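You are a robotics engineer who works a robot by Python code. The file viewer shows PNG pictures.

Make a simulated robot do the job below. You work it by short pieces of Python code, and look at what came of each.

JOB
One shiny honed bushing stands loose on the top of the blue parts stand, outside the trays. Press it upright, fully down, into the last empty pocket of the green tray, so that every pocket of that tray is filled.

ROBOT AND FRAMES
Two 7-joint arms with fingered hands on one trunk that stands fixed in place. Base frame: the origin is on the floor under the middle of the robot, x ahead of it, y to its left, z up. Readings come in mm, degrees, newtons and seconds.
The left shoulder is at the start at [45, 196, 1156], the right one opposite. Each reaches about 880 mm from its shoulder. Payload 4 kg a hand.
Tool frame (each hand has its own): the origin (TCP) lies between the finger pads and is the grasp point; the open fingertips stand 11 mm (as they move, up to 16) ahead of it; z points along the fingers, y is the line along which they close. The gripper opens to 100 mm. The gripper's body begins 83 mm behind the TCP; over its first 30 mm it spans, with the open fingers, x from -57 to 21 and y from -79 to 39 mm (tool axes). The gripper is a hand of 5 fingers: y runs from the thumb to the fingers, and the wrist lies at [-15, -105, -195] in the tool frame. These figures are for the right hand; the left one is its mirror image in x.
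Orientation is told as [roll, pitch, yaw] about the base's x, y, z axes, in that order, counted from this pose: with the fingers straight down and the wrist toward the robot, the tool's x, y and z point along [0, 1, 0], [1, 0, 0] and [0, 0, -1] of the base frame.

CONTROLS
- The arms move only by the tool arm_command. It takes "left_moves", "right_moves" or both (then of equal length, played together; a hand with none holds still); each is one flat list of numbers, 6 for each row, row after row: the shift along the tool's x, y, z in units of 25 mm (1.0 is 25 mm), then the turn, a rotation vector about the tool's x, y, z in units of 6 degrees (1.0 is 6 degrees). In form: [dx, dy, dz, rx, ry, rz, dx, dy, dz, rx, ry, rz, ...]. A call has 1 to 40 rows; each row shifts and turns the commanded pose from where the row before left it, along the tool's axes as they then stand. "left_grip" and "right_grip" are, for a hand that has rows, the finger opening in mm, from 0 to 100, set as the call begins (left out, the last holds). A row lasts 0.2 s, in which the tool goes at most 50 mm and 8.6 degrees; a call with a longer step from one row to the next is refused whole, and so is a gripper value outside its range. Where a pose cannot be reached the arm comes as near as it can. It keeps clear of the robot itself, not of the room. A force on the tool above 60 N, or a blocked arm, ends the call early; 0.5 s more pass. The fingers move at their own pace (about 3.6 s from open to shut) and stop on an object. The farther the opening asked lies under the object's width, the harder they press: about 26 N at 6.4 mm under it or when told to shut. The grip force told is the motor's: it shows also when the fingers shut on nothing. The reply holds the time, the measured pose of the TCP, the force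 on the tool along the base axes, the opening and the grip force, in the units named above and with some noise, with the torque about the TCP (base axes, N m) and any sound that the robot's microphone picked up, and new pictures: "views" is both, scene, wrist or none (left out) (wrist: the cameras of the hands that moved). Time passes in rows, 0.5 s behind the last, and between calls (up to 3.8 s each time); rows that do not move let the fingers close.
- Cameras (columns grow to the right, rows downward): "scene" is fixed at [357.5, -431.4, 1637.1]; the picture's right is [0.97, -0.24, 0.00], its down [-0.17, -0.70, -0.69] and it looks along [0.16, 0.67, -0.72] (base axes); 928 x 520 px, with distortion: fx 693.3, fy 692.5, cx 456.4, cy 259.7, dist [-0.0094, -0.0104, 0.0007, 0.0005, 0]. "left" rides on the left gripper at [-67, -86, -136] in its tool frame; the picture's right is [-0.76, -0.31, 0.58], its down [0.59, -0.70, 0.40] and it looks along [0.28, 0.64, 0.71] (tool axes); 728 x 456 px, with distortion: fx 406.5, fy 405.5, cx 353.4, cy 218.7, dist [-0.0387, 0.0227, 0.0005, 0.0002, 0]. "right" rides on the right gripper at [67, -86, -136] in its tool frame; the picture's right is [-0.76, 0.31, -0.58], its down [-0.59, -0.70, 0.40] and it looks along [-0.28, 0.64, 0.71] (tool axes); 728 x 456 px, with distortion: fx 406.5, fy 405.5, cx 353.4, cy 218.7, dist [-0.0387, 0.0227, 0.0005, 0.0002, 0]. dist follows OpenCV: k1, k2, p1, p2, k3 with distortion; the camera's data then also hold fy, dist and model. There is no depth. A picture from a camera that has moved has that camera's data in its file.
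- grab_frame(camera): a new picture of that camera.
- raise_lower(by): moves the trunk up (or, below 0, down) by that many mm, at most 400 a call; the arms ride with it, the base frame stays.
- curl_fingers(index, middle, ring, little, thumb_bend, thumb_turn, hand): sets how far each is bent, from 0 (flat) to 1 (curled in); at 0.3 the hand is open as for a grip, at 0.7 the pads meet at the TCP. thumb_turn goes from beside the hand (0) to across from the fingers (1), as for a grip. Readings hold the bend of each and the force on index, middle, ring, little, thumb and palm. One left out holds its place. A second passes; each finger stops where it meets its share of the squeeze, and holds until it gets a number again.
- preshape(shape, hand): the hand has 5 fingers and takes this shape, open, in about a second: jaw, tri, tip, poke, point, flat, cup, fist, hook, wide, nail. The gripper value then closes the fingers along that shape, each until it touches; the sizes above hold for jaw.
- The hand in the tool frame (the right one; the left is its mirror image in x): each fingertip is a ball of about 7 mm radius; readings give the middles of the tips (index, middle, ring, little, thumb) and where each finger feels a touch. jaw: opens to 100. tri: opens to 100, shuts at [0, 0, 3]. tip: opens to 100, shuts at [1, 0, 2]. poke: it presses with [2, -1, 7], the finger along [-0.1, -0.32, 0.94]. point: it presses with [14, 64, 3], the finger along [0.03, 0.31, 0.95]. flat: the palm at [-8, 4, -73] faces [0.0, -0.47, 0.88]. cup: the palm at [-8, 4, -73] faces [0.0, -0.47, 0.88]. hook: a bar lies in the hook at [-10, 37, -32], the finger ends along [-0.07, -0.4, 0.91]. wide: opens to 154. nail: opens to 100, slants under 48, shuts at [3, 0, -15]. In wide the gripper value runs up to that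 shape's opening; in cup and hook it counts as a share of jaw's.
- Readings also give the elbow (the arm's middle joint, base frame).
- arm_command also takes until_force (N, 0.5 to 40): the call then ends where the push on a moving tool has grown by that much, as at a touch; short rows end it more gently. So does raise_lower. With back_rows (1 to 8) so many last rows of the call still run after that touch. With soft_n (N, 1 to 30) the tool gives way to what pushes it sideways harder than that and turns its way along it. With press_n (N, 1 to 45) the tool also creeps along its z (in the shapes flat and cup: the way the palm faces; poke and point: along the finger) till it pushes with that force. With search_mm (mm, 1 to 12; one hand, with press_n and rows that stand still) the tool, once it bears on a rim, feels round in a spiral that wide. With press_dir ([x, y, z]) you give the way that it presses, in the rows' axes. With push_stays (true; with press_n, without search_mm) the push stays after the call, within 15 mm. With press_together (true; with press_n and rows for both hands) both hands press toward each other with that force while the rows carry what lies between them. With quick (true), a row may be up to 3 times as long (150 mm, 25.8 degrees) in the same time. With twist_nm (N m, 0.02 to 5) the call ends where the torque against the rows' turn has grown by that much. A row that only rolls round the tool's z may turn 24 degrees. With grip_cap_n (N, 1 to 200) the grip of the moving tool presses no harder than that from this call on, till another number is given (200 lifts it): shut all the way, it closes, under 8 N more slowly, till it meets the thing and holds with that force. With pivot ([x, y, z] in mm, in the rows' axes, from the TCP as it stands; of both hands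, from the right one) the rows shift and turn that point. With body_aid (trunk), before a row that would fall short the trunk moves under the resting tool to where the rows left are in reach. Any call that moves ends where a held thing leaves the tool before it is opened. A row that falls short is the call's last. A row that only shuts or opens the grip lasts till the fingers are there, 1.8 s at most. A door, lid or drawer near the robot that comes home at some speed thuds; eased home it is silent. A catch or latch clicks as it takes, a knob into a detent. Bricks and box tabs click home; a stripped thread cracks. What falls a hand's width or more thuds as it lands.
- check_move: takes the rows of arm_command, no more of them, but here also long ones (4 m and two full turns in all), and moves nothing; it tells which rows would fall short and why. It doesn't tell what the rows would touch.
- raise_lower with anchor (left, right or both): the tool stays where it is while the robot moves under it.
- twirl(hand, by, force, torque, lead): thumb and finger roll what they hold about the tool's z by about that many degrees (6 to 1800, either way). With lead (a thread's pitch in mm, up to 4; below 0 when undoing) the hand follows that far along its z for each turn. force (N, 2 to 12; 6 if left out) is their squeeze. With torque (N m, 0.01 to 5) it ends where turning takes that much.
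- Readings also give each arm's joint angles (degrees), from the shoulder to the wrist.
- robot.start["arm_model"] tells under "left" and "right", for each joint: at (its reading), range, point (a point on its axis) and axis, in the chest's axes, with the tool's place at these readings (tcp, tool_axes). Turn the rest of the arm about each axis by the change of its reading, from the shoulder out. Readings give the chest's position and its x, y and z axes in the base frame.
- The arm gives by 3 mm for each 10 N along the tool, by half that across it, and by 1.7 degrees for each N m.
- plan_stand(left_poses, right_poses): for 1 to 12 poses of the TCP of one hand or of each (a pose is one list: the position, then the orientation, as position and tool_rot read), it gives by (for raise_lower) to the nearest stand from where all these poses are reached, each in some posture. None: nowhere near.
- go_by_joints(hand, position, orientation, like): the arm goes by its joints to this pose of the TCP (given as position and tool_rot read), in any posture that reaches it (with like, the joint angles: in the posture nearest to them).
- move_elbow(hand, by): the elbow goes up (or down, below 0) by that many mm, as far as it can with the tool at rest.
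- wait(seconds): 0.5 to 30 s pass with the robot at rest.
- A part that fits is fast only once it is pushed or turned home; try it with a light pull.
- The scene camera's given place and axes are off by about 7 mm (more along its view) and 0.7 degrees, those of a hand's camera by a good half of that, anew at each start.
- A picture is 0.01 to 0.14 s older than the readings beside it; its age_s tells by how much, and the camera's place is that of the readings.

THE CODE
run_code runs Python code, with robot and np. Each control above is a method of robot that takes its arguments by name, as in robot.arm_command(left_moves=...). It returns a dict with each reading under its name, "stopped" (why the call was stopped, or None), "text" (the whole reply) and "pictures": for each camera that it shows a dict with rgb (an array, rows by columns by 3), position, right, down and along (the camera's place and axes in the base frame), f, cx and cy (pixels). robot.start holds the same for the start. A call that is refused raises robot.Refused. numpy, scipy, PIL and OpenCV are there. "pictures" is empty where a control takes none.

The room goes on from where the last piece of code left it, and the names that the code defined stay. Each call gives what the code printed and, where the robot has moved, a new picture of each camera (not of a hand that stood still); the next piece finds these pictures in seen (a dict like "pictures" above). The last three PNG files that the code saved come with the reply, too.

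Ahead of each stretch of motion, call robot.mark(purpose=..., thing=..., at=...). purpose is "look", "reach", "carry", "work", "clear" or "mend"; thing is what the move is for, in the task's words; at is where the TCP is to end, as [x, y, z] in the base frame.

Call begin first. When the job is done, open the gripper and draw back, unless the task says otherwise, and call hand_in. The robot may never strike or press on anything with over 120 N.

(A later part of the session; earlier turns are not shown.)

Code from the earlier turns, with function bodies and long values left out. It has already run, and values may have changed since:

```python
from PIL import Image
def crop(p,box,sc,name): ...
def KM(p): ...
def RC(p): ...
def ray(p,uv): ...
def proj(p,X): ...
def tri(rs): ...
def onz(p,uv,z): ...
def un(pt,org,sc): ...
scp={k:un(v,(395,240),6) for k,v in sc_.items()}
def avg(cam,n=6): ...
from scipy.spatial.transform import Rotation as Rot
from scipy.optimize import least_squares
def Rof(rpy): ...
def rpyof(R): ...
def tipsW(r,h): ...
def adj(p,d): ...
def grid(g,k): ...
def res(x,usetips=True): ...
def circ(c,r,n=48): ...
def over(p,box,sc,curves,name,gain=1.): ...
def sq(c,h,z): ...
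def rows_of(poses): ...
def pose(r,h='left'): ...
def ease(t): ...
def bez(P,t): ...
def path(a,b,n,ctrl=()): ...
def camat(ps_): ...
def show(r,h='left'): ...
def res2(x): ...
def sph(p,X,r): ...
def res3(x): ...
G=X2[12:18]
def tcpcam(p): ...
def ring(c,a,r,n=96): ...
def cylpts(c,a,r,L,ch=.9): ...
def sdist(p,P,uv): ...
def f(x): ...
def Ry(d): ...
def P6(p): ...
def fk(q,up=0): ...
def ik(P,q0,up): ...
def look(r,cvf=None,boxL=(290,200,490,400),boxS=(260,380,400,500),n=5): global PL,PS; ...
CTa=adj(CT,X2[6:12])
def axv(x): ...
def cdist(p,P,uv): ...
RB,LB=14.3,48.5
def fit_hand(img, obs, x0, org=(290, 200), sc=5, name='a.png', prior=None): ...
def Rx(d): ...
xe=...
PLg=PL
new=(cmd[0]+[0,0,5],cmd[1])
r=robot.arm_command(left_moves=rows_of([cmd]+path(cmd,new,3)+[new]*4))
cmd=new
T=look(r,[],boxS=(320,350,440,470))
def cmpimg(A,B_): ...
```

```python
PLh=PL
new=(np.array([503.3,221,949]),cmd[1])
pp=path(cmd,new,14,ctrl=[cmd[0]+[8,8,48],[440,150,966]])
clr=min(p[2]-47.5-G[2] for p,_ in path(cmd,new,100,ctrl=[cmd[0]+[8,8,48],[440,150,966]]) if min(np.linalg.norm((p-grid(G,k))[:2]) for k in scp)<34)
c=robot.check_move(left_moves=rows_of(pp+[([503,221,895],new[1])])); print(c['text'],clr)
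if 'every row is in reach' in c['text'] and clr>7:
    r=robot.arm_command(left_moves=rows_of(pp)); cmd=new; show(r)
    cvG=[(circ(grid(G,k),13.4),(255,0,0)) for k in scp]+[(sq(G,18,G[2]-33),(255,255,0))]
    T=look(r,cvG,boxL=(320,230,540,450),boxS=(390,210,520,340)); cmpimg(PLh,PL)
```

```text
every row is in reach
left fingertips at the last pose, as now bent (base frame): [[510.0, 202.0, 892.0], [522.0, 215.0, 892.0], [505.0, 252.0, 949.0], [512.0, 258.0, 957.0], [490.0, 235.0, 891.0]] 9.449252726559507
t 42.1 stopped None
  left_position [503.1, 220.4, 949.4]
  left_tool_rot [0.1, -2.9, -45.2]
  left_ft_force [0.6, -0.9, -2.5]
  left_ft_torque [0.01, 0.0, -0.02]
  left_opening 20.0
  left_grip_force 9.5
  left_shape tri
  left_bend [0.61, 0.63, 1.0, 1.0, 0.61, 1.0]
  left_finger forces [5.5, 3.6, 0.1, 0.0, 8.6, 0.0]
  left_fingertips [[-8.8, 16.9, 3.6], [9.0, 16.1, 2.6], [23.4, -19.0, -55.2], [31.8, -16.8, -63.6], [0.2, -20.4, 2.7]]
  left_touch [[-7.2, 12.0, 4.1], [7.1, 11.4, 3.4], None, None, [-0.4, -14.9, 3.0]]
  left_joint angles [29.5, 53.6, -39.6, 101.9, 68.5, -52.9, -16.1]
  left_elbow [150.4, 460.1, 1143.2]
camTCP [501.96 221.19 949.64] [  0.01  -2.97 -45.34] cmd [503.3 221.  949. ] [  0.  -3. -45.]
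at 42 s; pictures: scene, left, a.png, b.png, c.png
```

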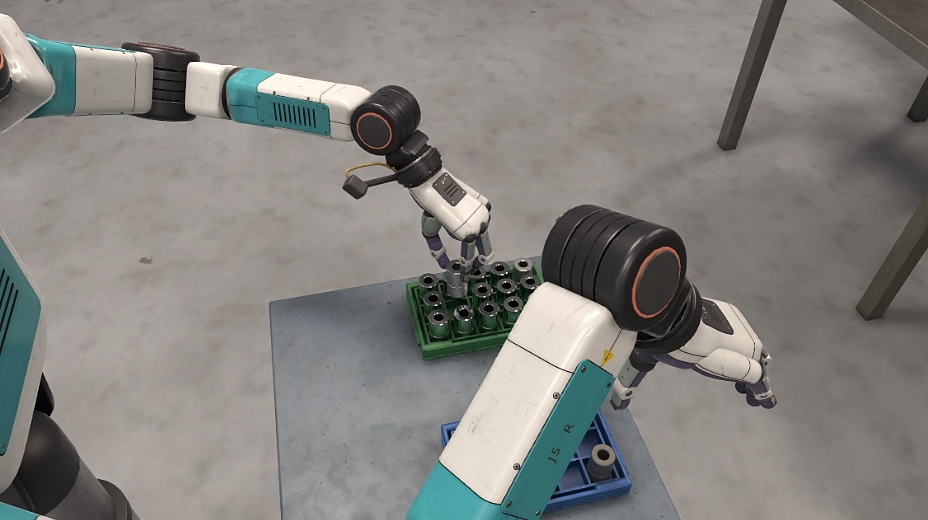

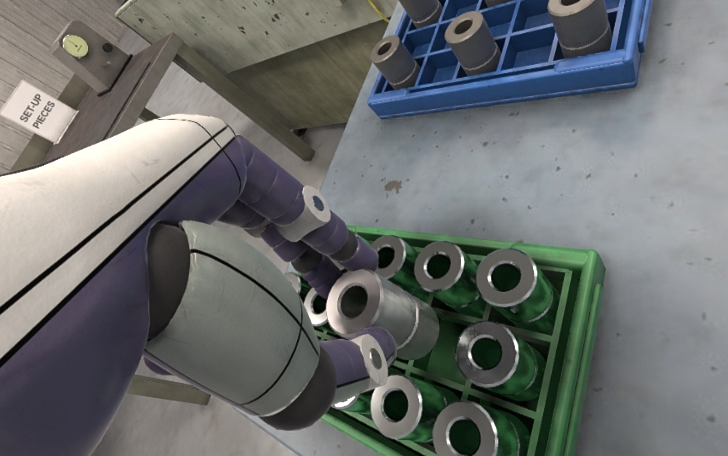

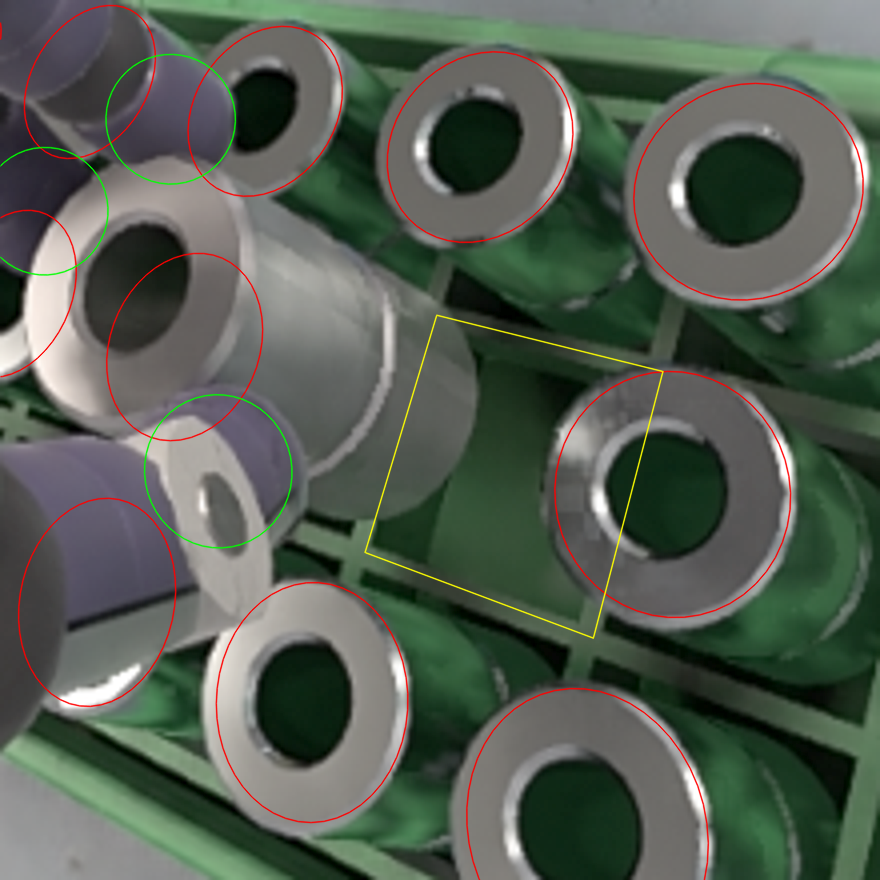

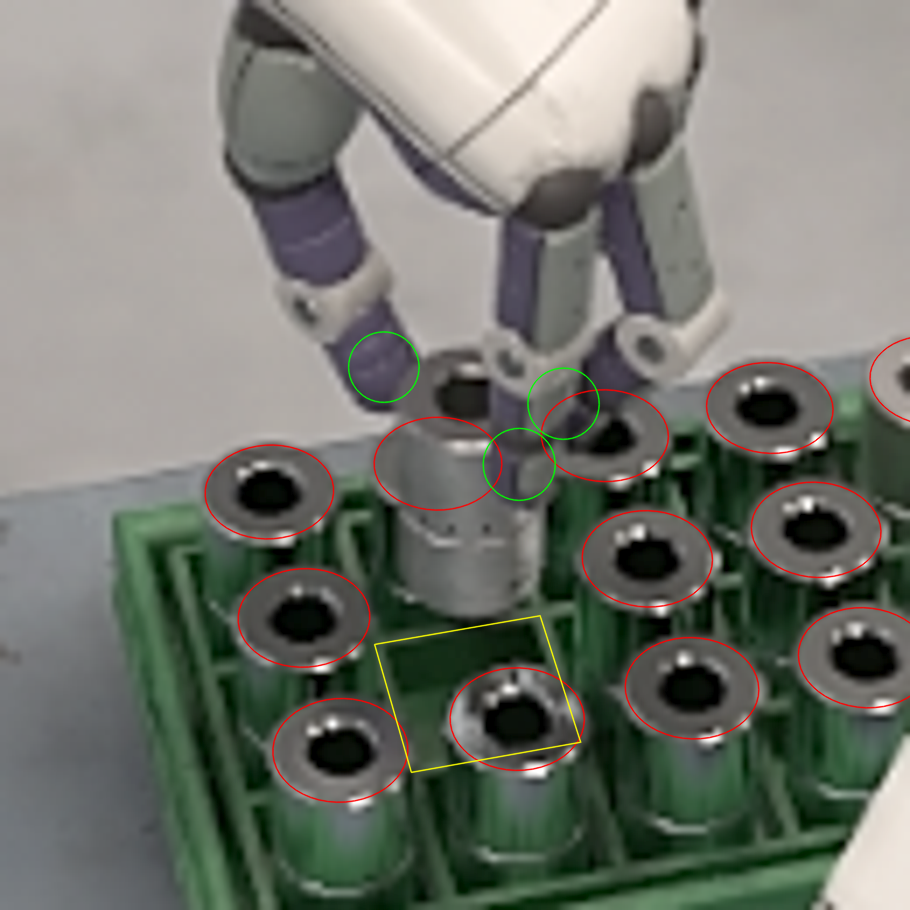

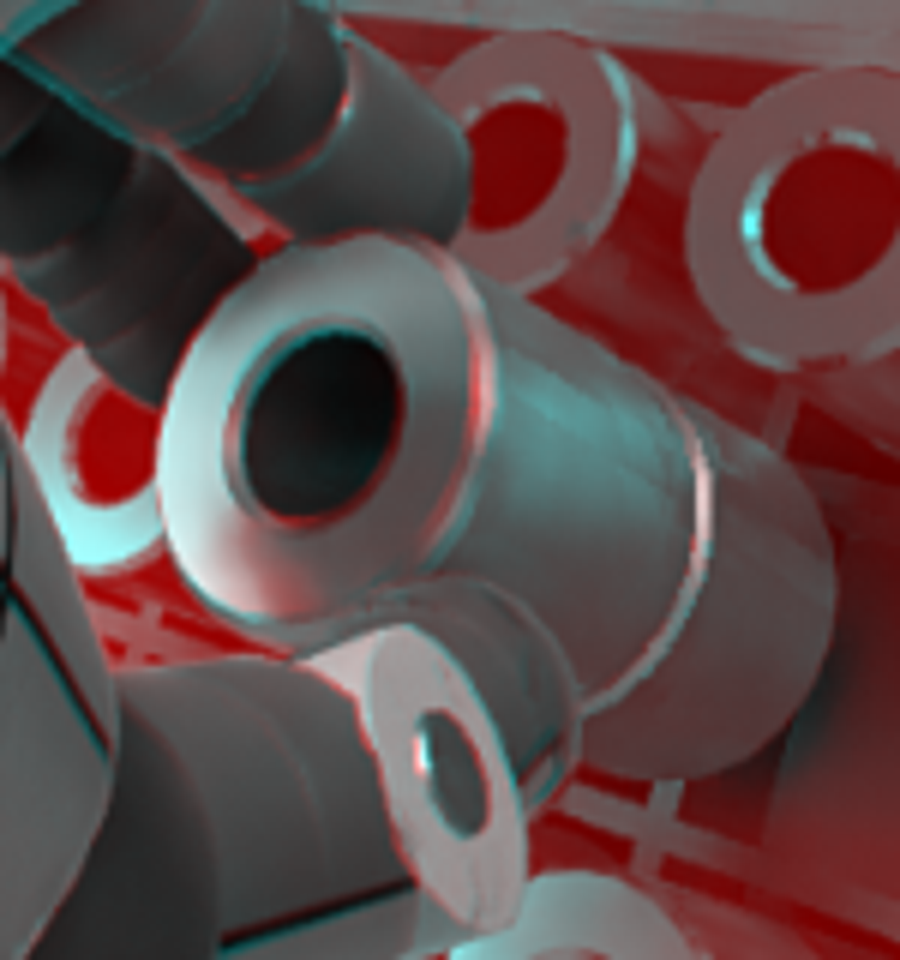

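```python
obsH={'sil':[(350,341),(260,374),(195,467),(179,562),(220,652),(290,682),(470,393),(580,456),(690,520),(738,580),(749,650),(715,742),(650,792),(590,797),(530,780)],'in':[(236,517),(275,439),(335,410),(255,577)],'face':[(441,472),(410,577)]}
xf=fit_hand(PL['rgb'],obsH,xe,name='c.png')
oS=un([(396,430),(398,500),(400,570),(545,520),(546,565),(470,618),(430,607),(520,602),(460,350)],(390,210),7)
nb={(2,1):[(376,160),(410,80),(490,45),(400,225)],(2,0):[(625,190),(665,105),(750,74),(660,275)],(1,0):[(543,490),(580,400),(660,364),(580,590)],(0,1):[(203,705),(300,579),(240,805)],(0,0):[(452,815),(490,718),(570,682)]}
def fj(x):
    d=x[5:8]; q=dict(PL); q['position']=PL['position']+d
    ax=axv(x);t=x[:3];r=[d/1.5]
    for k,pts in obsH.items():
        P={'sil':cylpts(t+ax*LB/2,ax,RB,LB),'face':ring(t,ax,RB-.9),'in':ring(t,ax,7.5)}[k]
        r.append(cdist(CTa,P,un(pts,(290,200),5))/.5)
    tw=T[0]+d+T[1]@t; aw=T[1]@ax
    r.append(cdist(PS,cylpts(tw+aw*LB/2,aw,RB,LB),oS)/.4)
    for k,pts in nb.items():
        r.append(cdist(q,cylpts(grid(G,k)-[0,0,LB/2],np.array([0,0,-1.]),RB,LB),un(pts,(320,230),4))/.6)
    return np.concatenate(r)
s=least_squares(fj,np.r_[xf,0,0,0],loss='soft_l1'); x=s.x; print(x,s.fun.round(1))
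tw=T[0]+x[5:8]+T[1]@x[:3]; aw=T[1]@axv(x)
print('TCP',T[0]+x[5:8],'top',tw,'bottom',tw+aw*LB,'pocket',G[:3],'lean',np.degrees(aw[:2]))
cv=[(ring(tw,aw,13.4),(0,255,255)),(ring(tw+aw*47.6,aw,RB),(255,255,0))]+cvG[:-1]
over(PS,(415,245,505,335),11,cv,'b.png',1.3)
q=dict(PL); q['position']=PL['position']+x[5:8]
over(q,(320,230,540,450),4.5,cv+[(sq(G,18,G[2]-32),(255,255,0))],'a.png',1.3)
```

```text
[ 0.45  0.33 -1.38 -1.75 -4.71] rms 0.43 sd [0.28 0.32 0.52 0.23 0.26]
[ 0.68  0.57 -0.92 -1.76 -4.64  0.54 -0.46 -2.91] [ 0.4 -0.3 -1.9 -1.   1.2  1.2  1.4 -0.3 -2.1 -0.6 -0.1  0.1  0.2  0.9
  1.1  0.5 -0.6  0.5  0.1 -1.2  1.   0.2  0.1  0.3  2.2  0.4 -1.   1.7
  3.2  0.6 -0.3  0.7  1.1  0.  -0.  -0.9  0.4 -0.7  0.9 -0.1 -1.2  0.
  0.2 -0.   0.6 -0.  -0.8 -0.6  0.7  0.3  0.4]
TCP [502.5  220.73 946.73] top [503.34 220.83 947.68] bottom [501.29 220.8  899.22] pocket [503.3  220.76 892.65] lean [-2.42 -0.04]
at 42 s; pictures: c.png, b.png, a.png
```

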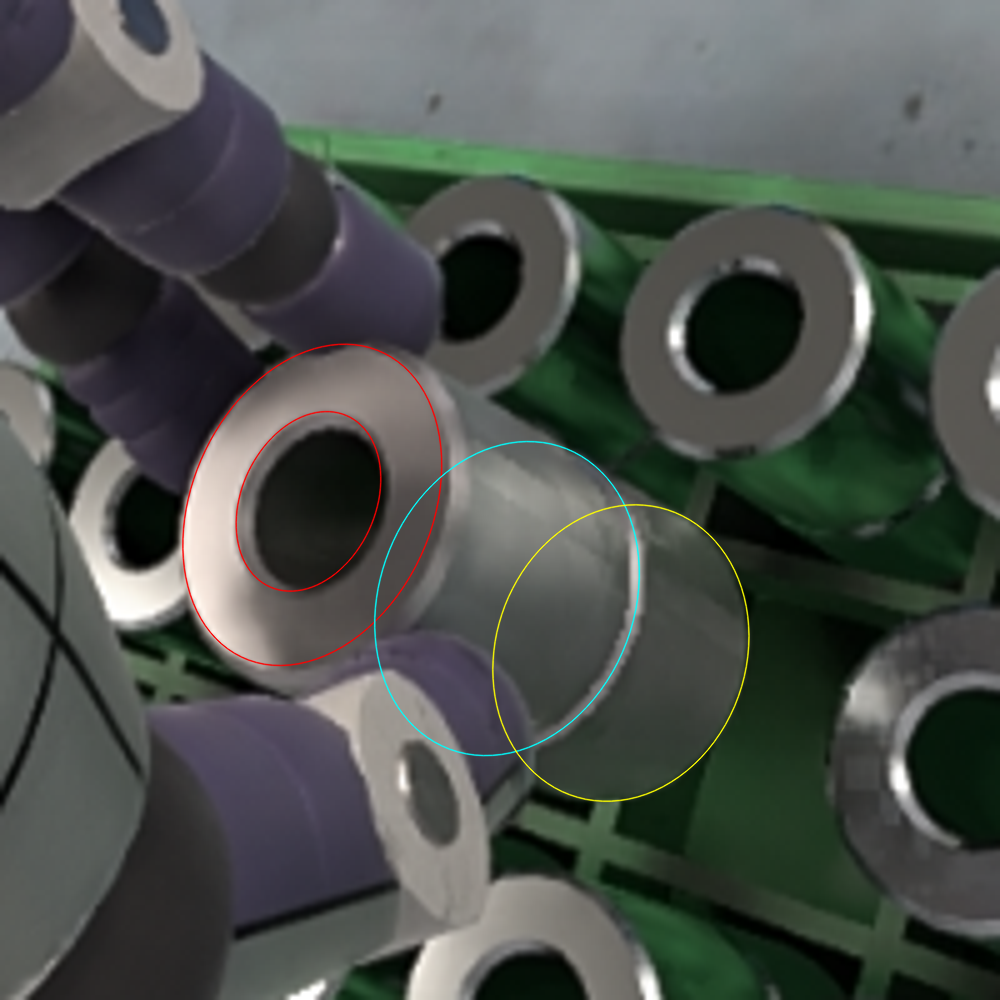

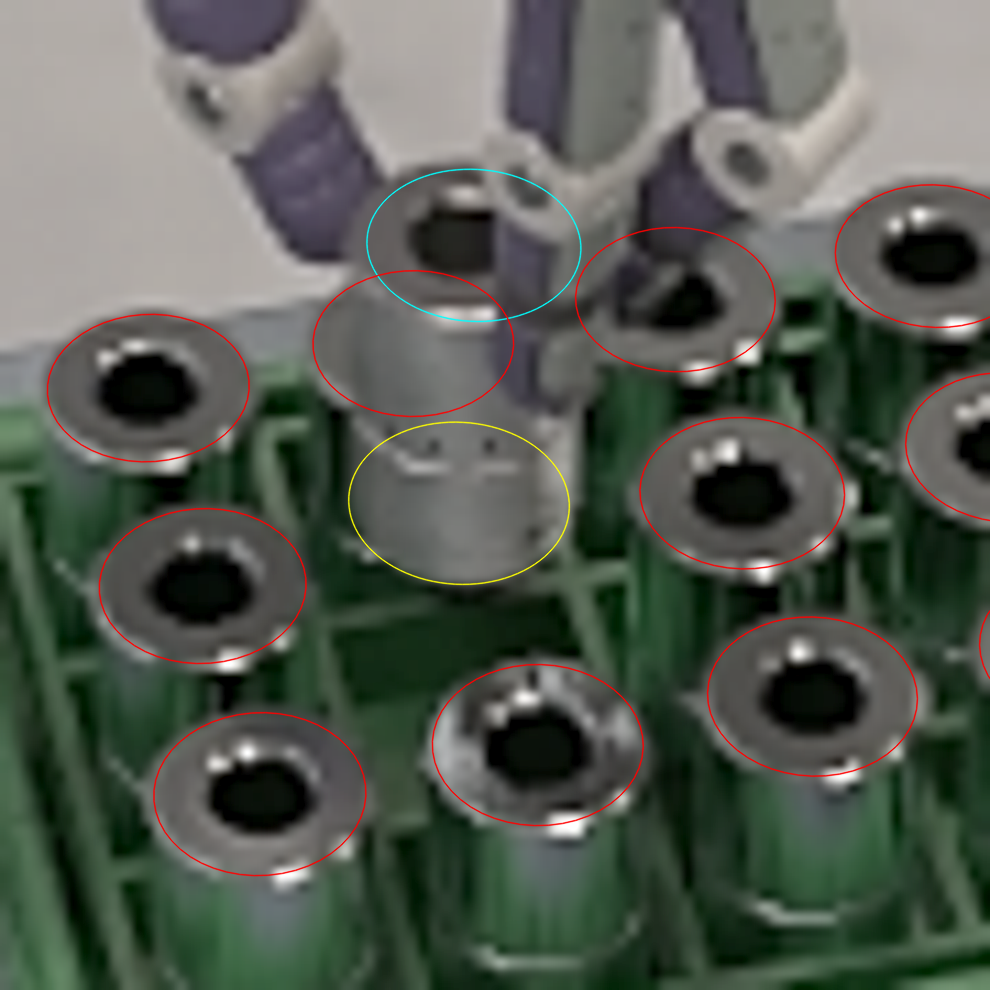

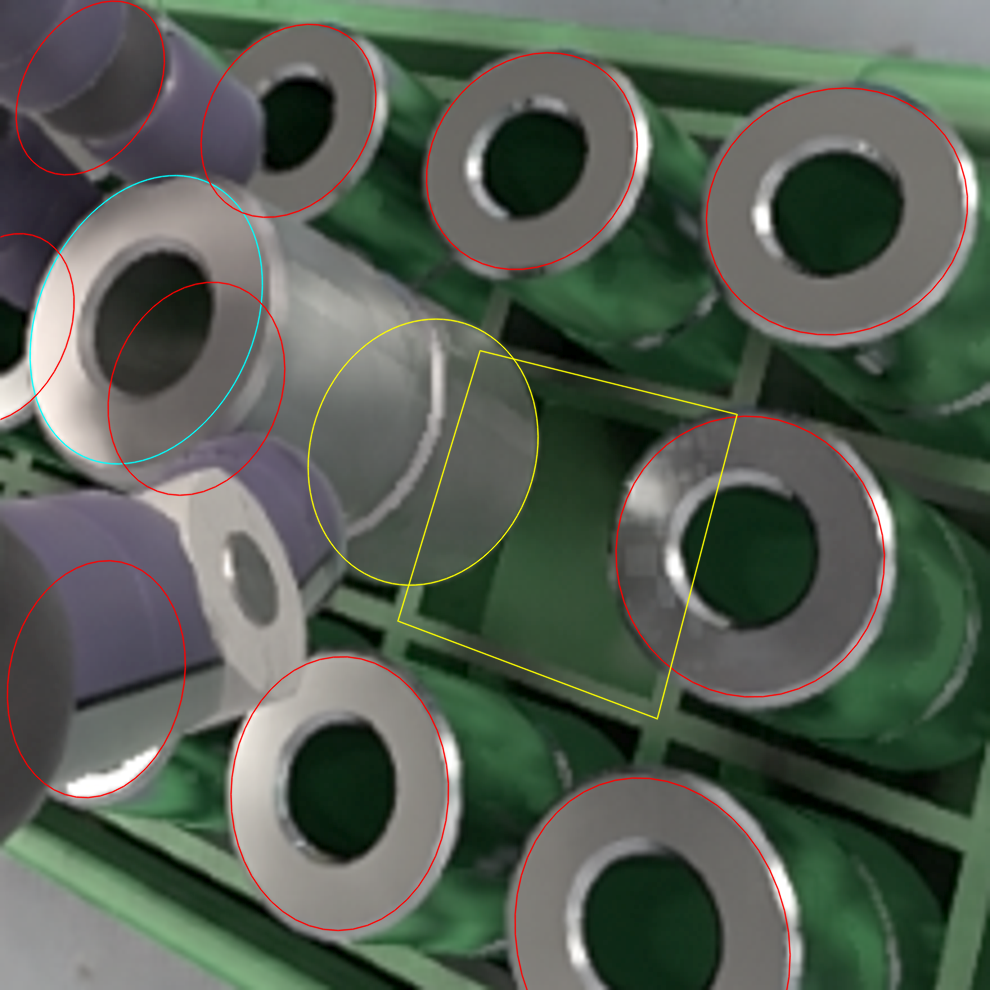

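```python
Rn=Rot.from_euler('y',-1,degrees=True).as_matrix()@cmd[1]
print((Rn@[0,0,1]),(cmd[1]@[0,0,1]))
p1=cmd[0]+[0.7,0,0]
zs=[946,941,936,931,926,921,917,914,911.5,909.8,908.5,907.3,906.1,904.9,903.7,902.6,901.6,900.6,899.6,898.6]
rv=Rot.from_matrix(cmd[1].T@Rn).as_rotvec()
pp=[cmd]+[(np.r_[(cmd[0]+(p1-cmd[0])*min(1,(i+1)/3))[:2],z],cmd[1]@Rot.from_rotvec(rv*min(1,(i+1)/3)).as_matrix()) for i,z in enumerate(zs)]
PLh=PL
r=robot.arm_command(left_moves=rows_of(pp),until_force=2.5); show(r)
cmd=(np.r_[p1[:2],r['left_position'][2]],Rn) if r['stopped'] else pp[-1]
T=look(r,cvG[:-1],boxL=(290,200,490,400),boxS=(400,230,510,340)); cmpimg(PLh,PL)
```

```text
[ 0.05 -0.04 -1.  ] [ 0.04 -0.04 -1.  ]
t 46.0 stopped stopped in row 17 (left hand): the force on the tool changed by as much as was asked; the commanded pose now lies on the row's line, as far along as the tool got
  left_position [504.3, 221.5, 905.8]
  left_tool_rot [0.5, -3.6, -45.2]
  left_ft_force [0.4, 0.5, -0.7]
  left_ft_torque [-0.02, 0.01, -0.01]
  left_opening 20.0
  left_grip_force 10.1
  left_shape tri
  left_bend [0.61, 0.63, 1.0, 1.0, 0.61, 1.0]
  left_finger forces [5.6, 5.2, 0.0, 0.0, 8.6, 0.0]
  left_fingertips [[-9.7, 15.4, 3.5], [9.0, 16.1, 2.6], [23.4, -19.0, -55.2], [31.8, -16.8, -63.6], [0.2, -20.4, 2.7]]
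  left_touch [[-7.4, 12.7, 3.6], [9.2, 13.1, 5.5], None, None, [-0.7, -14.5, 3.0]]
  left_joint angles [26.6, 51.2, -40.7, 97.1, 67.5, -47.4, -20.6]
  left_elbow [143.8, 449.5, 1130.4]
camTCP [503.83 222.41 905.66] [  0.68  -3.95 -45.36] cmd [504.  221.  905.8] [  0.71  -3.71 -45.04]
at 46 s; pictures: scene, left, a.png, b.png, c.png
```

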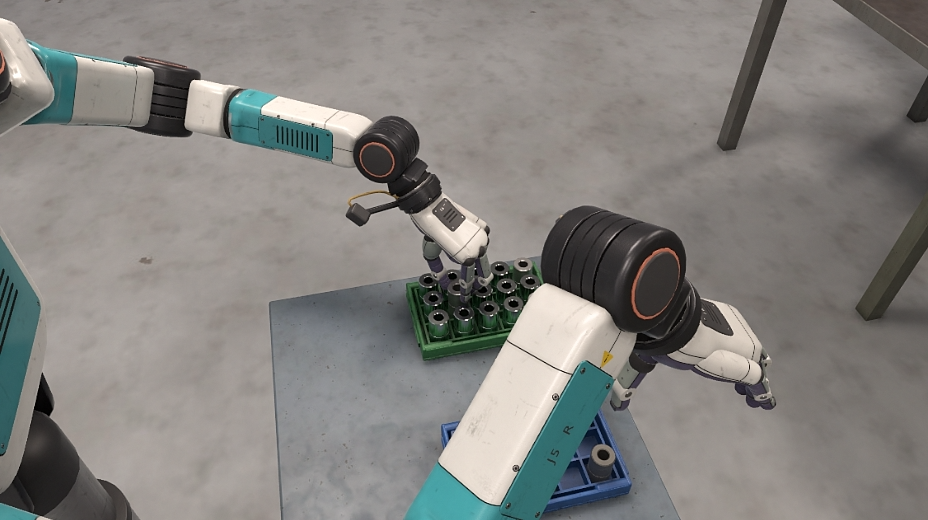

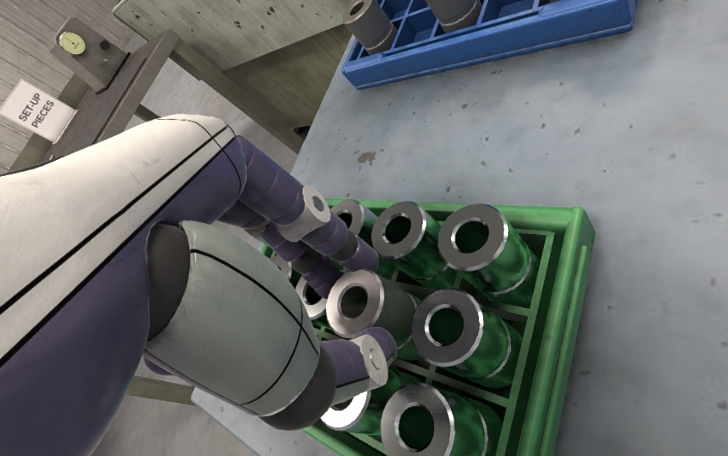

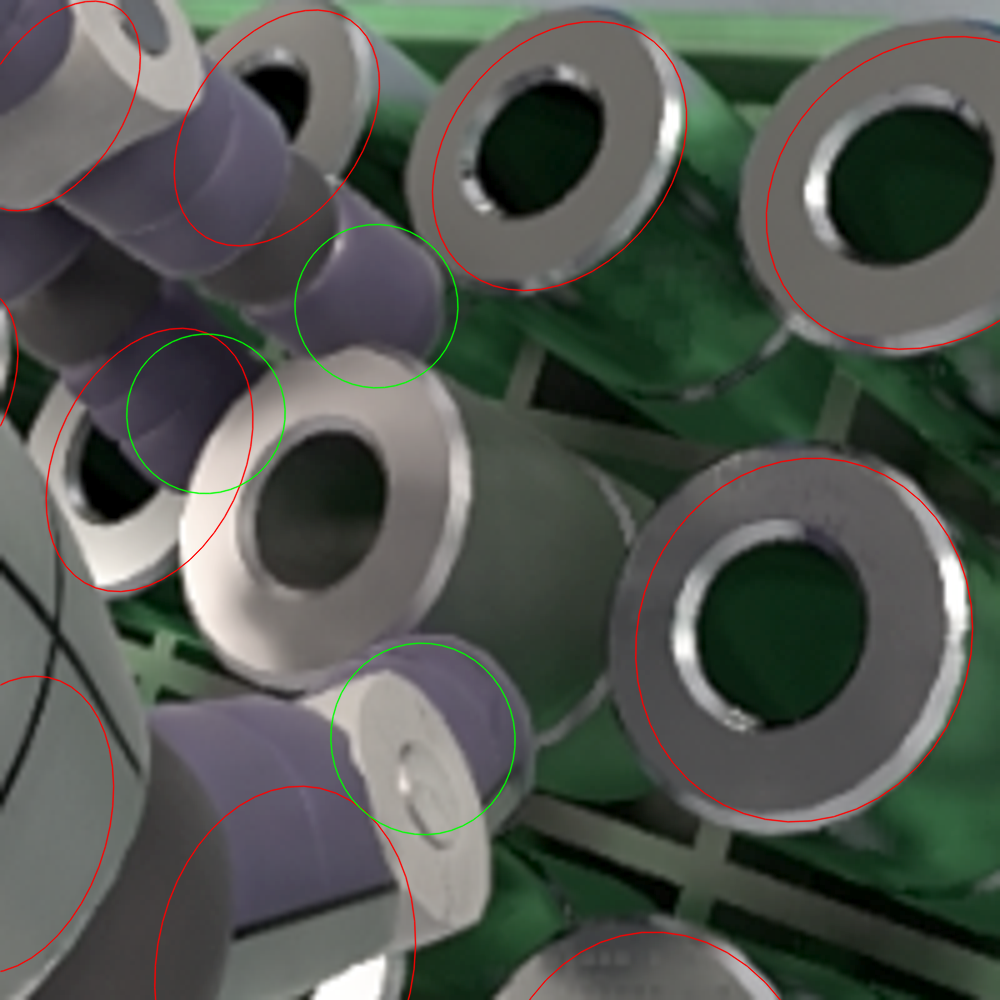

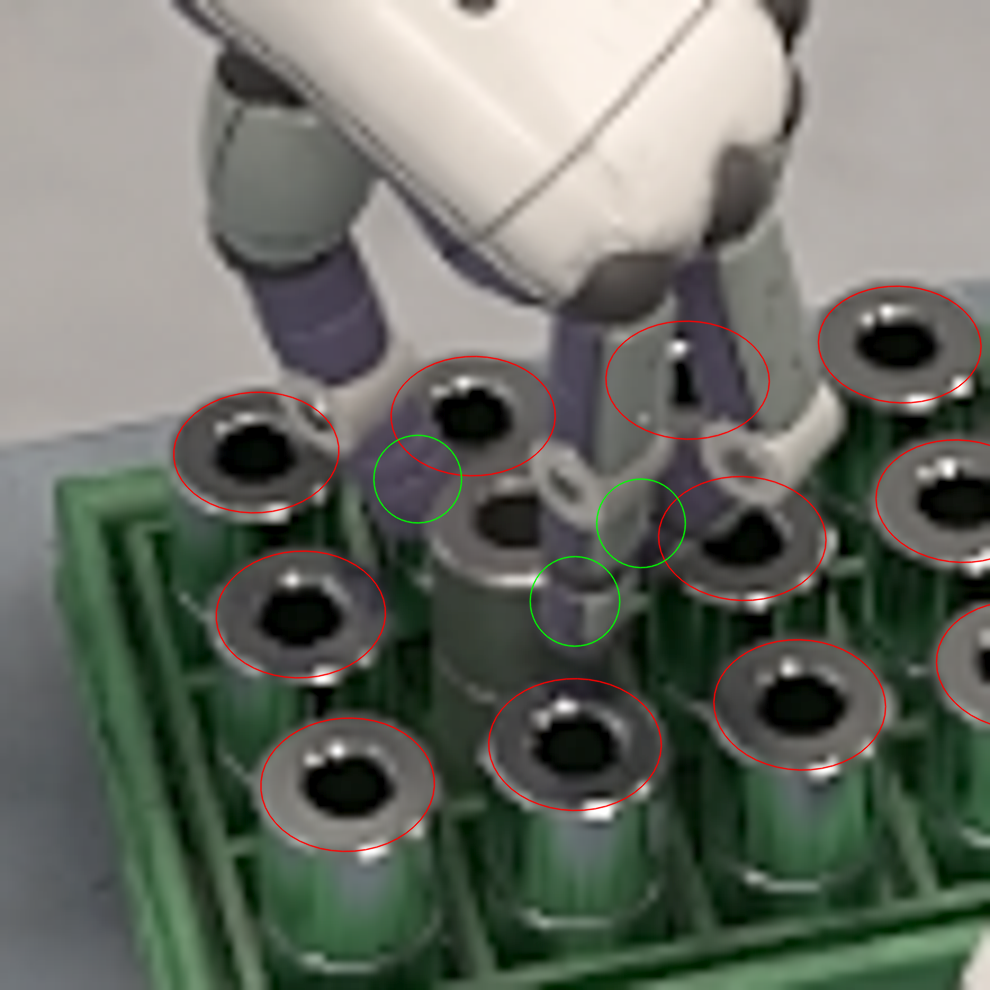

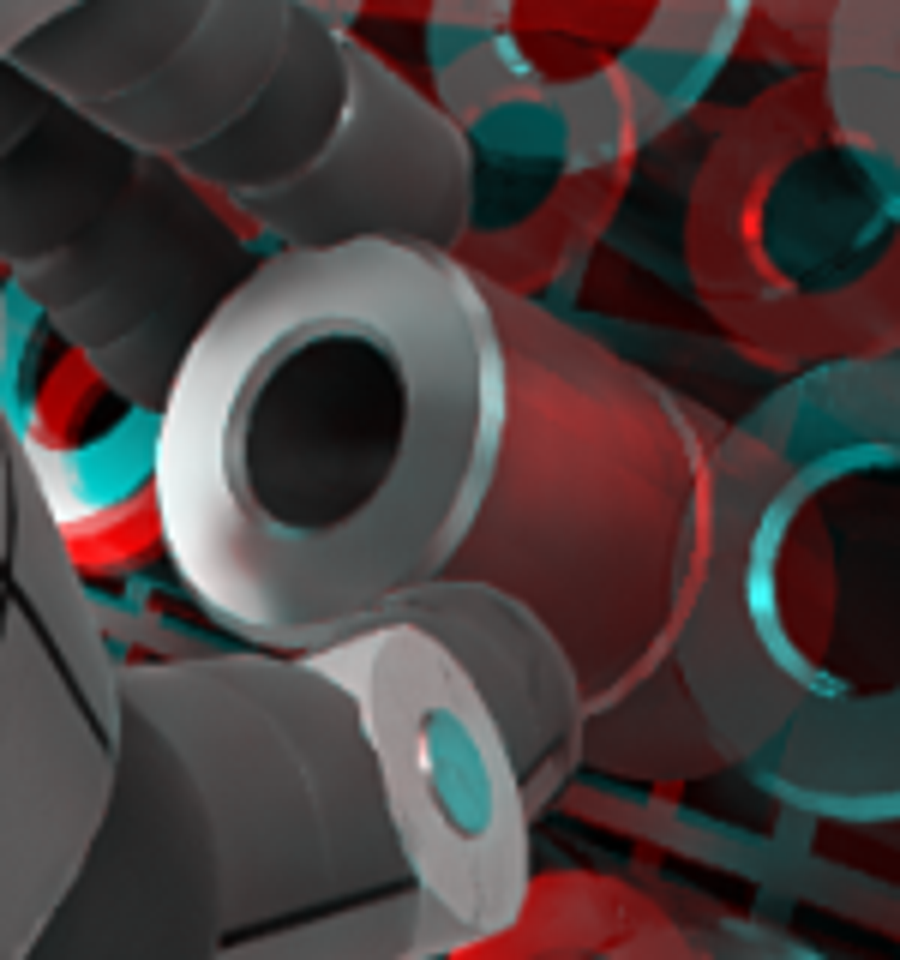

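```python
nb={(2,1):[(407,190),(445,85),(520,25),(590,8),(440,265)],(2,0):[(742,200),(780,100),(860,38),(800,320)],(1,0):[(612,640),(650,525),(740,455),(810,443),(660,775)],(1,2):[(28,450),(55,385)],(0,0):[(520,965),(640,915),(770,970)]}
def fk_(x):
    q=dict(PL); q['position']=PL['position']+x[:3]; r=[]
    for k,pts in nb.items(): r.append(cdist(q,cylpts(grid(G,k)-[0,0,LB/2],np.array([0,0,-1.]),x[3],LB),un(pts,(290,200),5)))
    return np.concatenate(r)
s=least_squares(fk_,[0,0,0,14.3],loss='soft_l1'); d=s.x[:3]; print(s.x,s.fun.round(1))
q=dict(PL); q['position']=PL['position']+d
# height of the pocket walls from a visible crossing
for z in [G[2]-30,G[2]-32,G[2]-34]: print(z,onz(q,un((706,868),(290,200),5),z)-[G[0]-18,G[1]+18,0])
tw=T[0]+d+T[1]@(xf[:3]+[0,0,.4]); aw=T[1]@axv(xf)
print('top',tw,'bottom',tw+aw*LB,'pocket',G[:3])
over(q,(290,200,530,440),4,cvG[:-1]+[(sq(G,18,G[2]-32),(255,255,0)),(ring(tw+aw*47.6,aw,RB),(0,255,255))],'a.png',1.5)
```

```text
[-0.69 -0.15 -3.15 13.75] [ 0.4 -0.2 -0.8  0.1  0.4 -0.   0.4  0.2 -0.3 -0.7 -0.6 -0.3  0.4  0.1
 -0.   0.3  0.5  1.1 -2.2]
862.6464674311271 [ -2.13  -0.29 862.65]
860.6464674311271 [ -1.02  -0.29 860.65]
858.6464674311271 [  0.1   -0.29 858.65]
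top [503.65 222.38 903.51] bottom [502.55 222.2  855.02] pocket [503.3  220.76 892.65]
at 46 s; pictures: a.png
```

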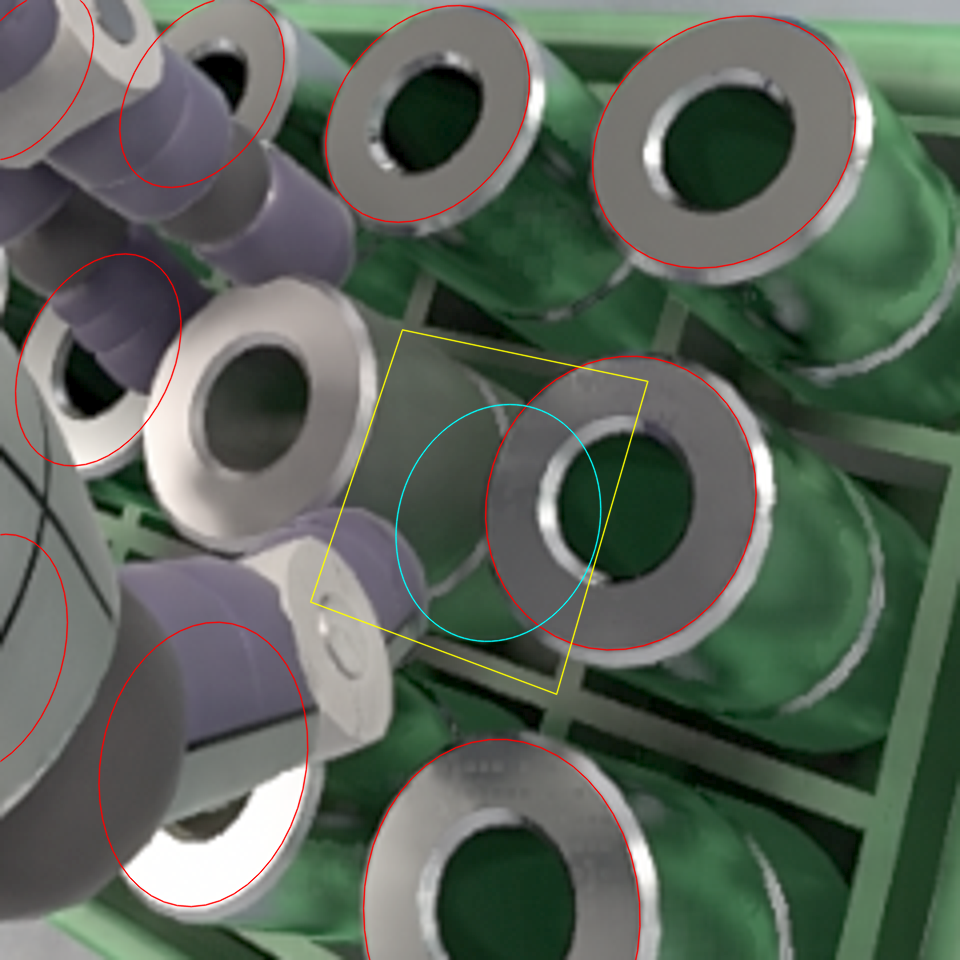

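```python
new=(cmd[0]+[0.2,-0.7,0.7],cmd[1])
PLh=PL
r=robot.arm_command(left_moves=rows_of([cmd]+[new]*3),left_grip=32); cmd=new; print(r['text'].split('right_position')[0]); print(r['text'].split('chest axes')[1])
cvA=cvG[:-1]+[(circ(G[:3],13.4),(0,255,255))]
T=look(r,cvA,boxL=(290,200,490,400),boxS=(400,230,510,340))
```

```text
t: 47.0
left_position: [506.3, 219.6, 906.4]
left_tool_rot: [0.5, -3.6, -45.2]
left_ft_force: [-0.5, -0.3, 0.0]
left_mean force: [-0.06, 0.07, -0.24]
left_ft_torque: [-0.03, -0.01, -0.02]
left_opening: 29.6
left_grip_force: 0.0
left_shape: tri
left_bend: [0.56, 0.58, 0.98, 1.0, 0.57, 1.0]
left_finger forces: [0.1, 0.0, 0.0, 0.1, 0.1, 0.0]
left_fingertips: [[-9.5, 23.9, 4.1], [8.7, 22.2, 2.7], [23.7, -18.0, -48.5], [33.5, -17.1, -54.6], [-0.1, -24.8, 3.3]]
left_joint angles: [26.8, 50.9, -40.8, 97.0, 67.2, -47.7, -20.3]
left_elbow: [144.3, 450.4, 1131.6]

: [[0.9999, 0.0002, -0.0157], [-0.0002, 1.0, 0.0], [0.0157, 0.0, 0.9999]]
camTCP [505.31 220.34 906.16] [  0.56  -3.81 -45.36] cmd [504.2 220.3 906.5] [  0.71  -3.71 -45.04]
at 47 s; pictures: scene, left, a.png, b.png
```

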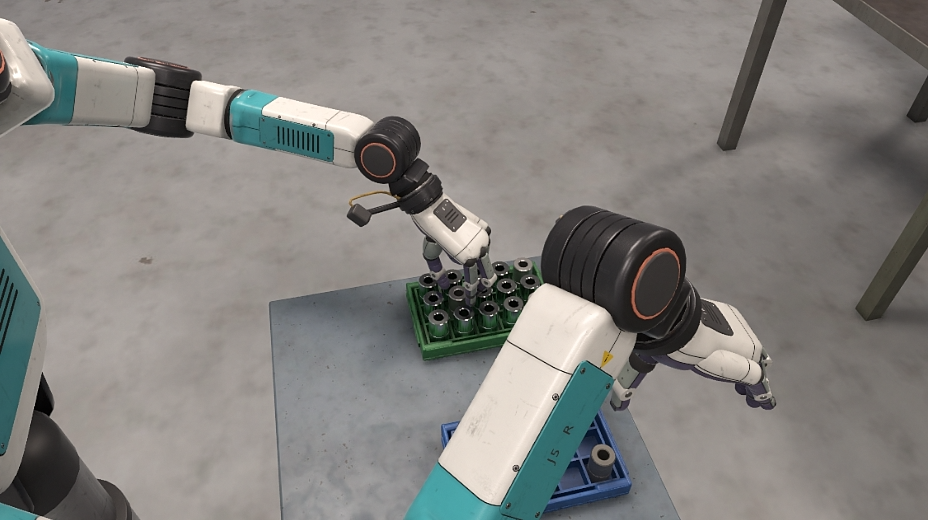

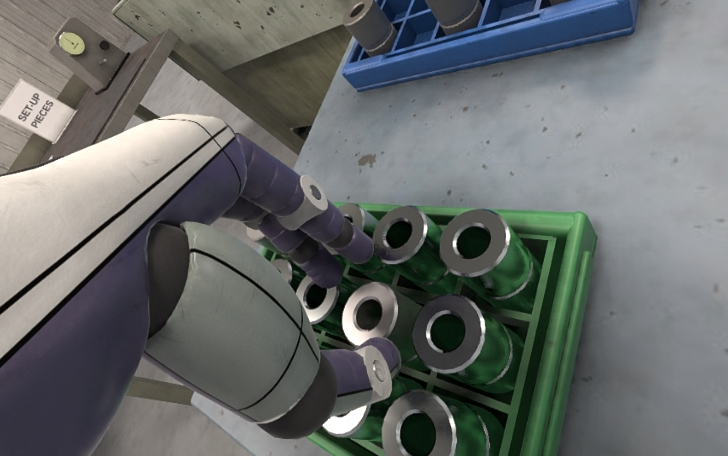

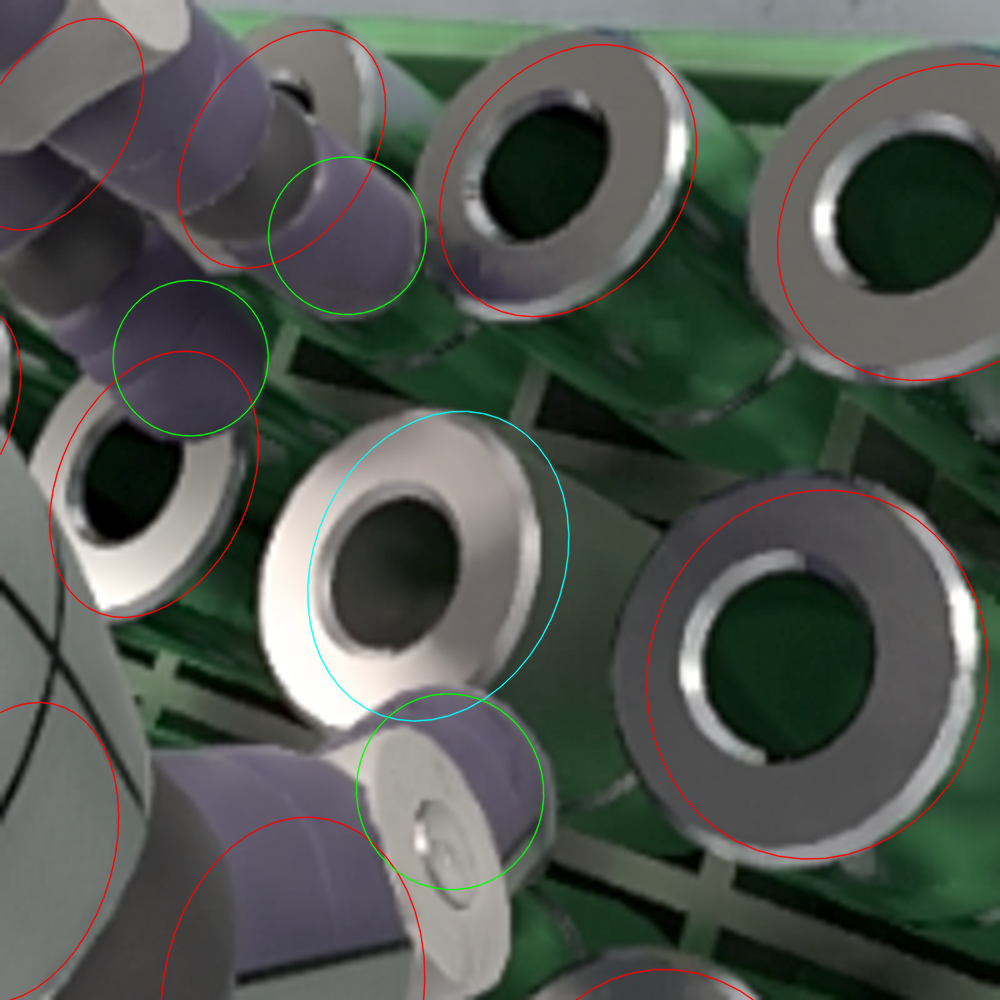

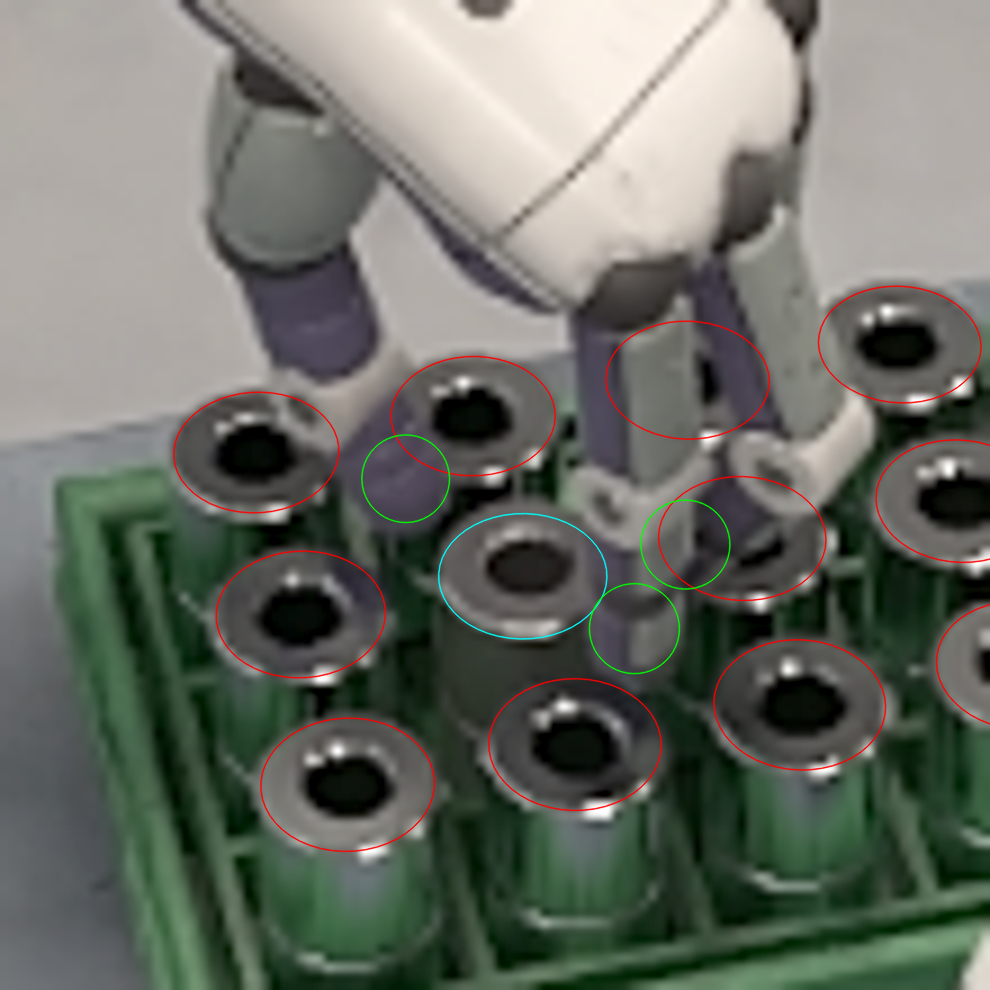

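```python
bt=onz(CTa,un((393,570),(290,200),5),10.0); print('top in tool',bt)
btw=cmd[0]+cmd[1]@bt
tgt=btw-cmd[1]@[0,1.0,10]; tgt[2]=cmd[0][2]+5
robot.mark(purpose="work",thing="press the honed bushing fully down into the pocket",at=[float(round(tgt[0])),float(round(tgt[1])),904.])
new=(tgt,cmd[1]); print(tgt)
r=robot.arm_command(left_moves=rows_of([cmd,(cmd[0]+(tgt-cmd[0])*.8,cmd[1])]+[new]*4),left_grip=0); cmd=new; show(r)
T=look(r,cvA,boxL=(290,200,490,400),boxS=(400,230,510,340))
```

```text
top in tool [ 0.9 -3.1 10. ]
[501.95 223.83 911.5 ]
t 48.5 stopped None
  left_position [503.6, 223.3, 910.4]
  left_tool_rot [0.5, -3.6, -45.2]
  left_ft_force [0.2, -0.3, 0.1]
  left_mean force [-0.07, -0.05, 0.13]
  left_ft_torque [-0.03, 0.02, -0.01]
  left_opening 4.3
  left_grip_force 2.5
  left_shape tri
  left_bend [0.67, 0.7, 0.93, 0.96, 0.72, 1.0]
  left_finger forces [0.0, 0.1, 0.1, 0.1, 0.0, 0.0]
  left_fingertips [[-8.4, 13.5, 3.2], [9.5, 5.9, 4.1], [24.2, -15.4, -41.0], [33.1, -15.6, -49.3], [-1.5, -7.2, 3.4]]
  left_joint angles [26.5, 51.9, -40.5, 97.9, 67.8, -47.8, -20.2]
  left_elbow [145.3, 453.7, 1134.5]
camTCP [503.2  222.82 909.8 ] [  0.5   -3.75 -45.36] cmd [501.95 223.83 911.5 ] [  0.71  -3.71 -45.04]
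at 49 s; pictures: scene, left, a.png, b.png
```

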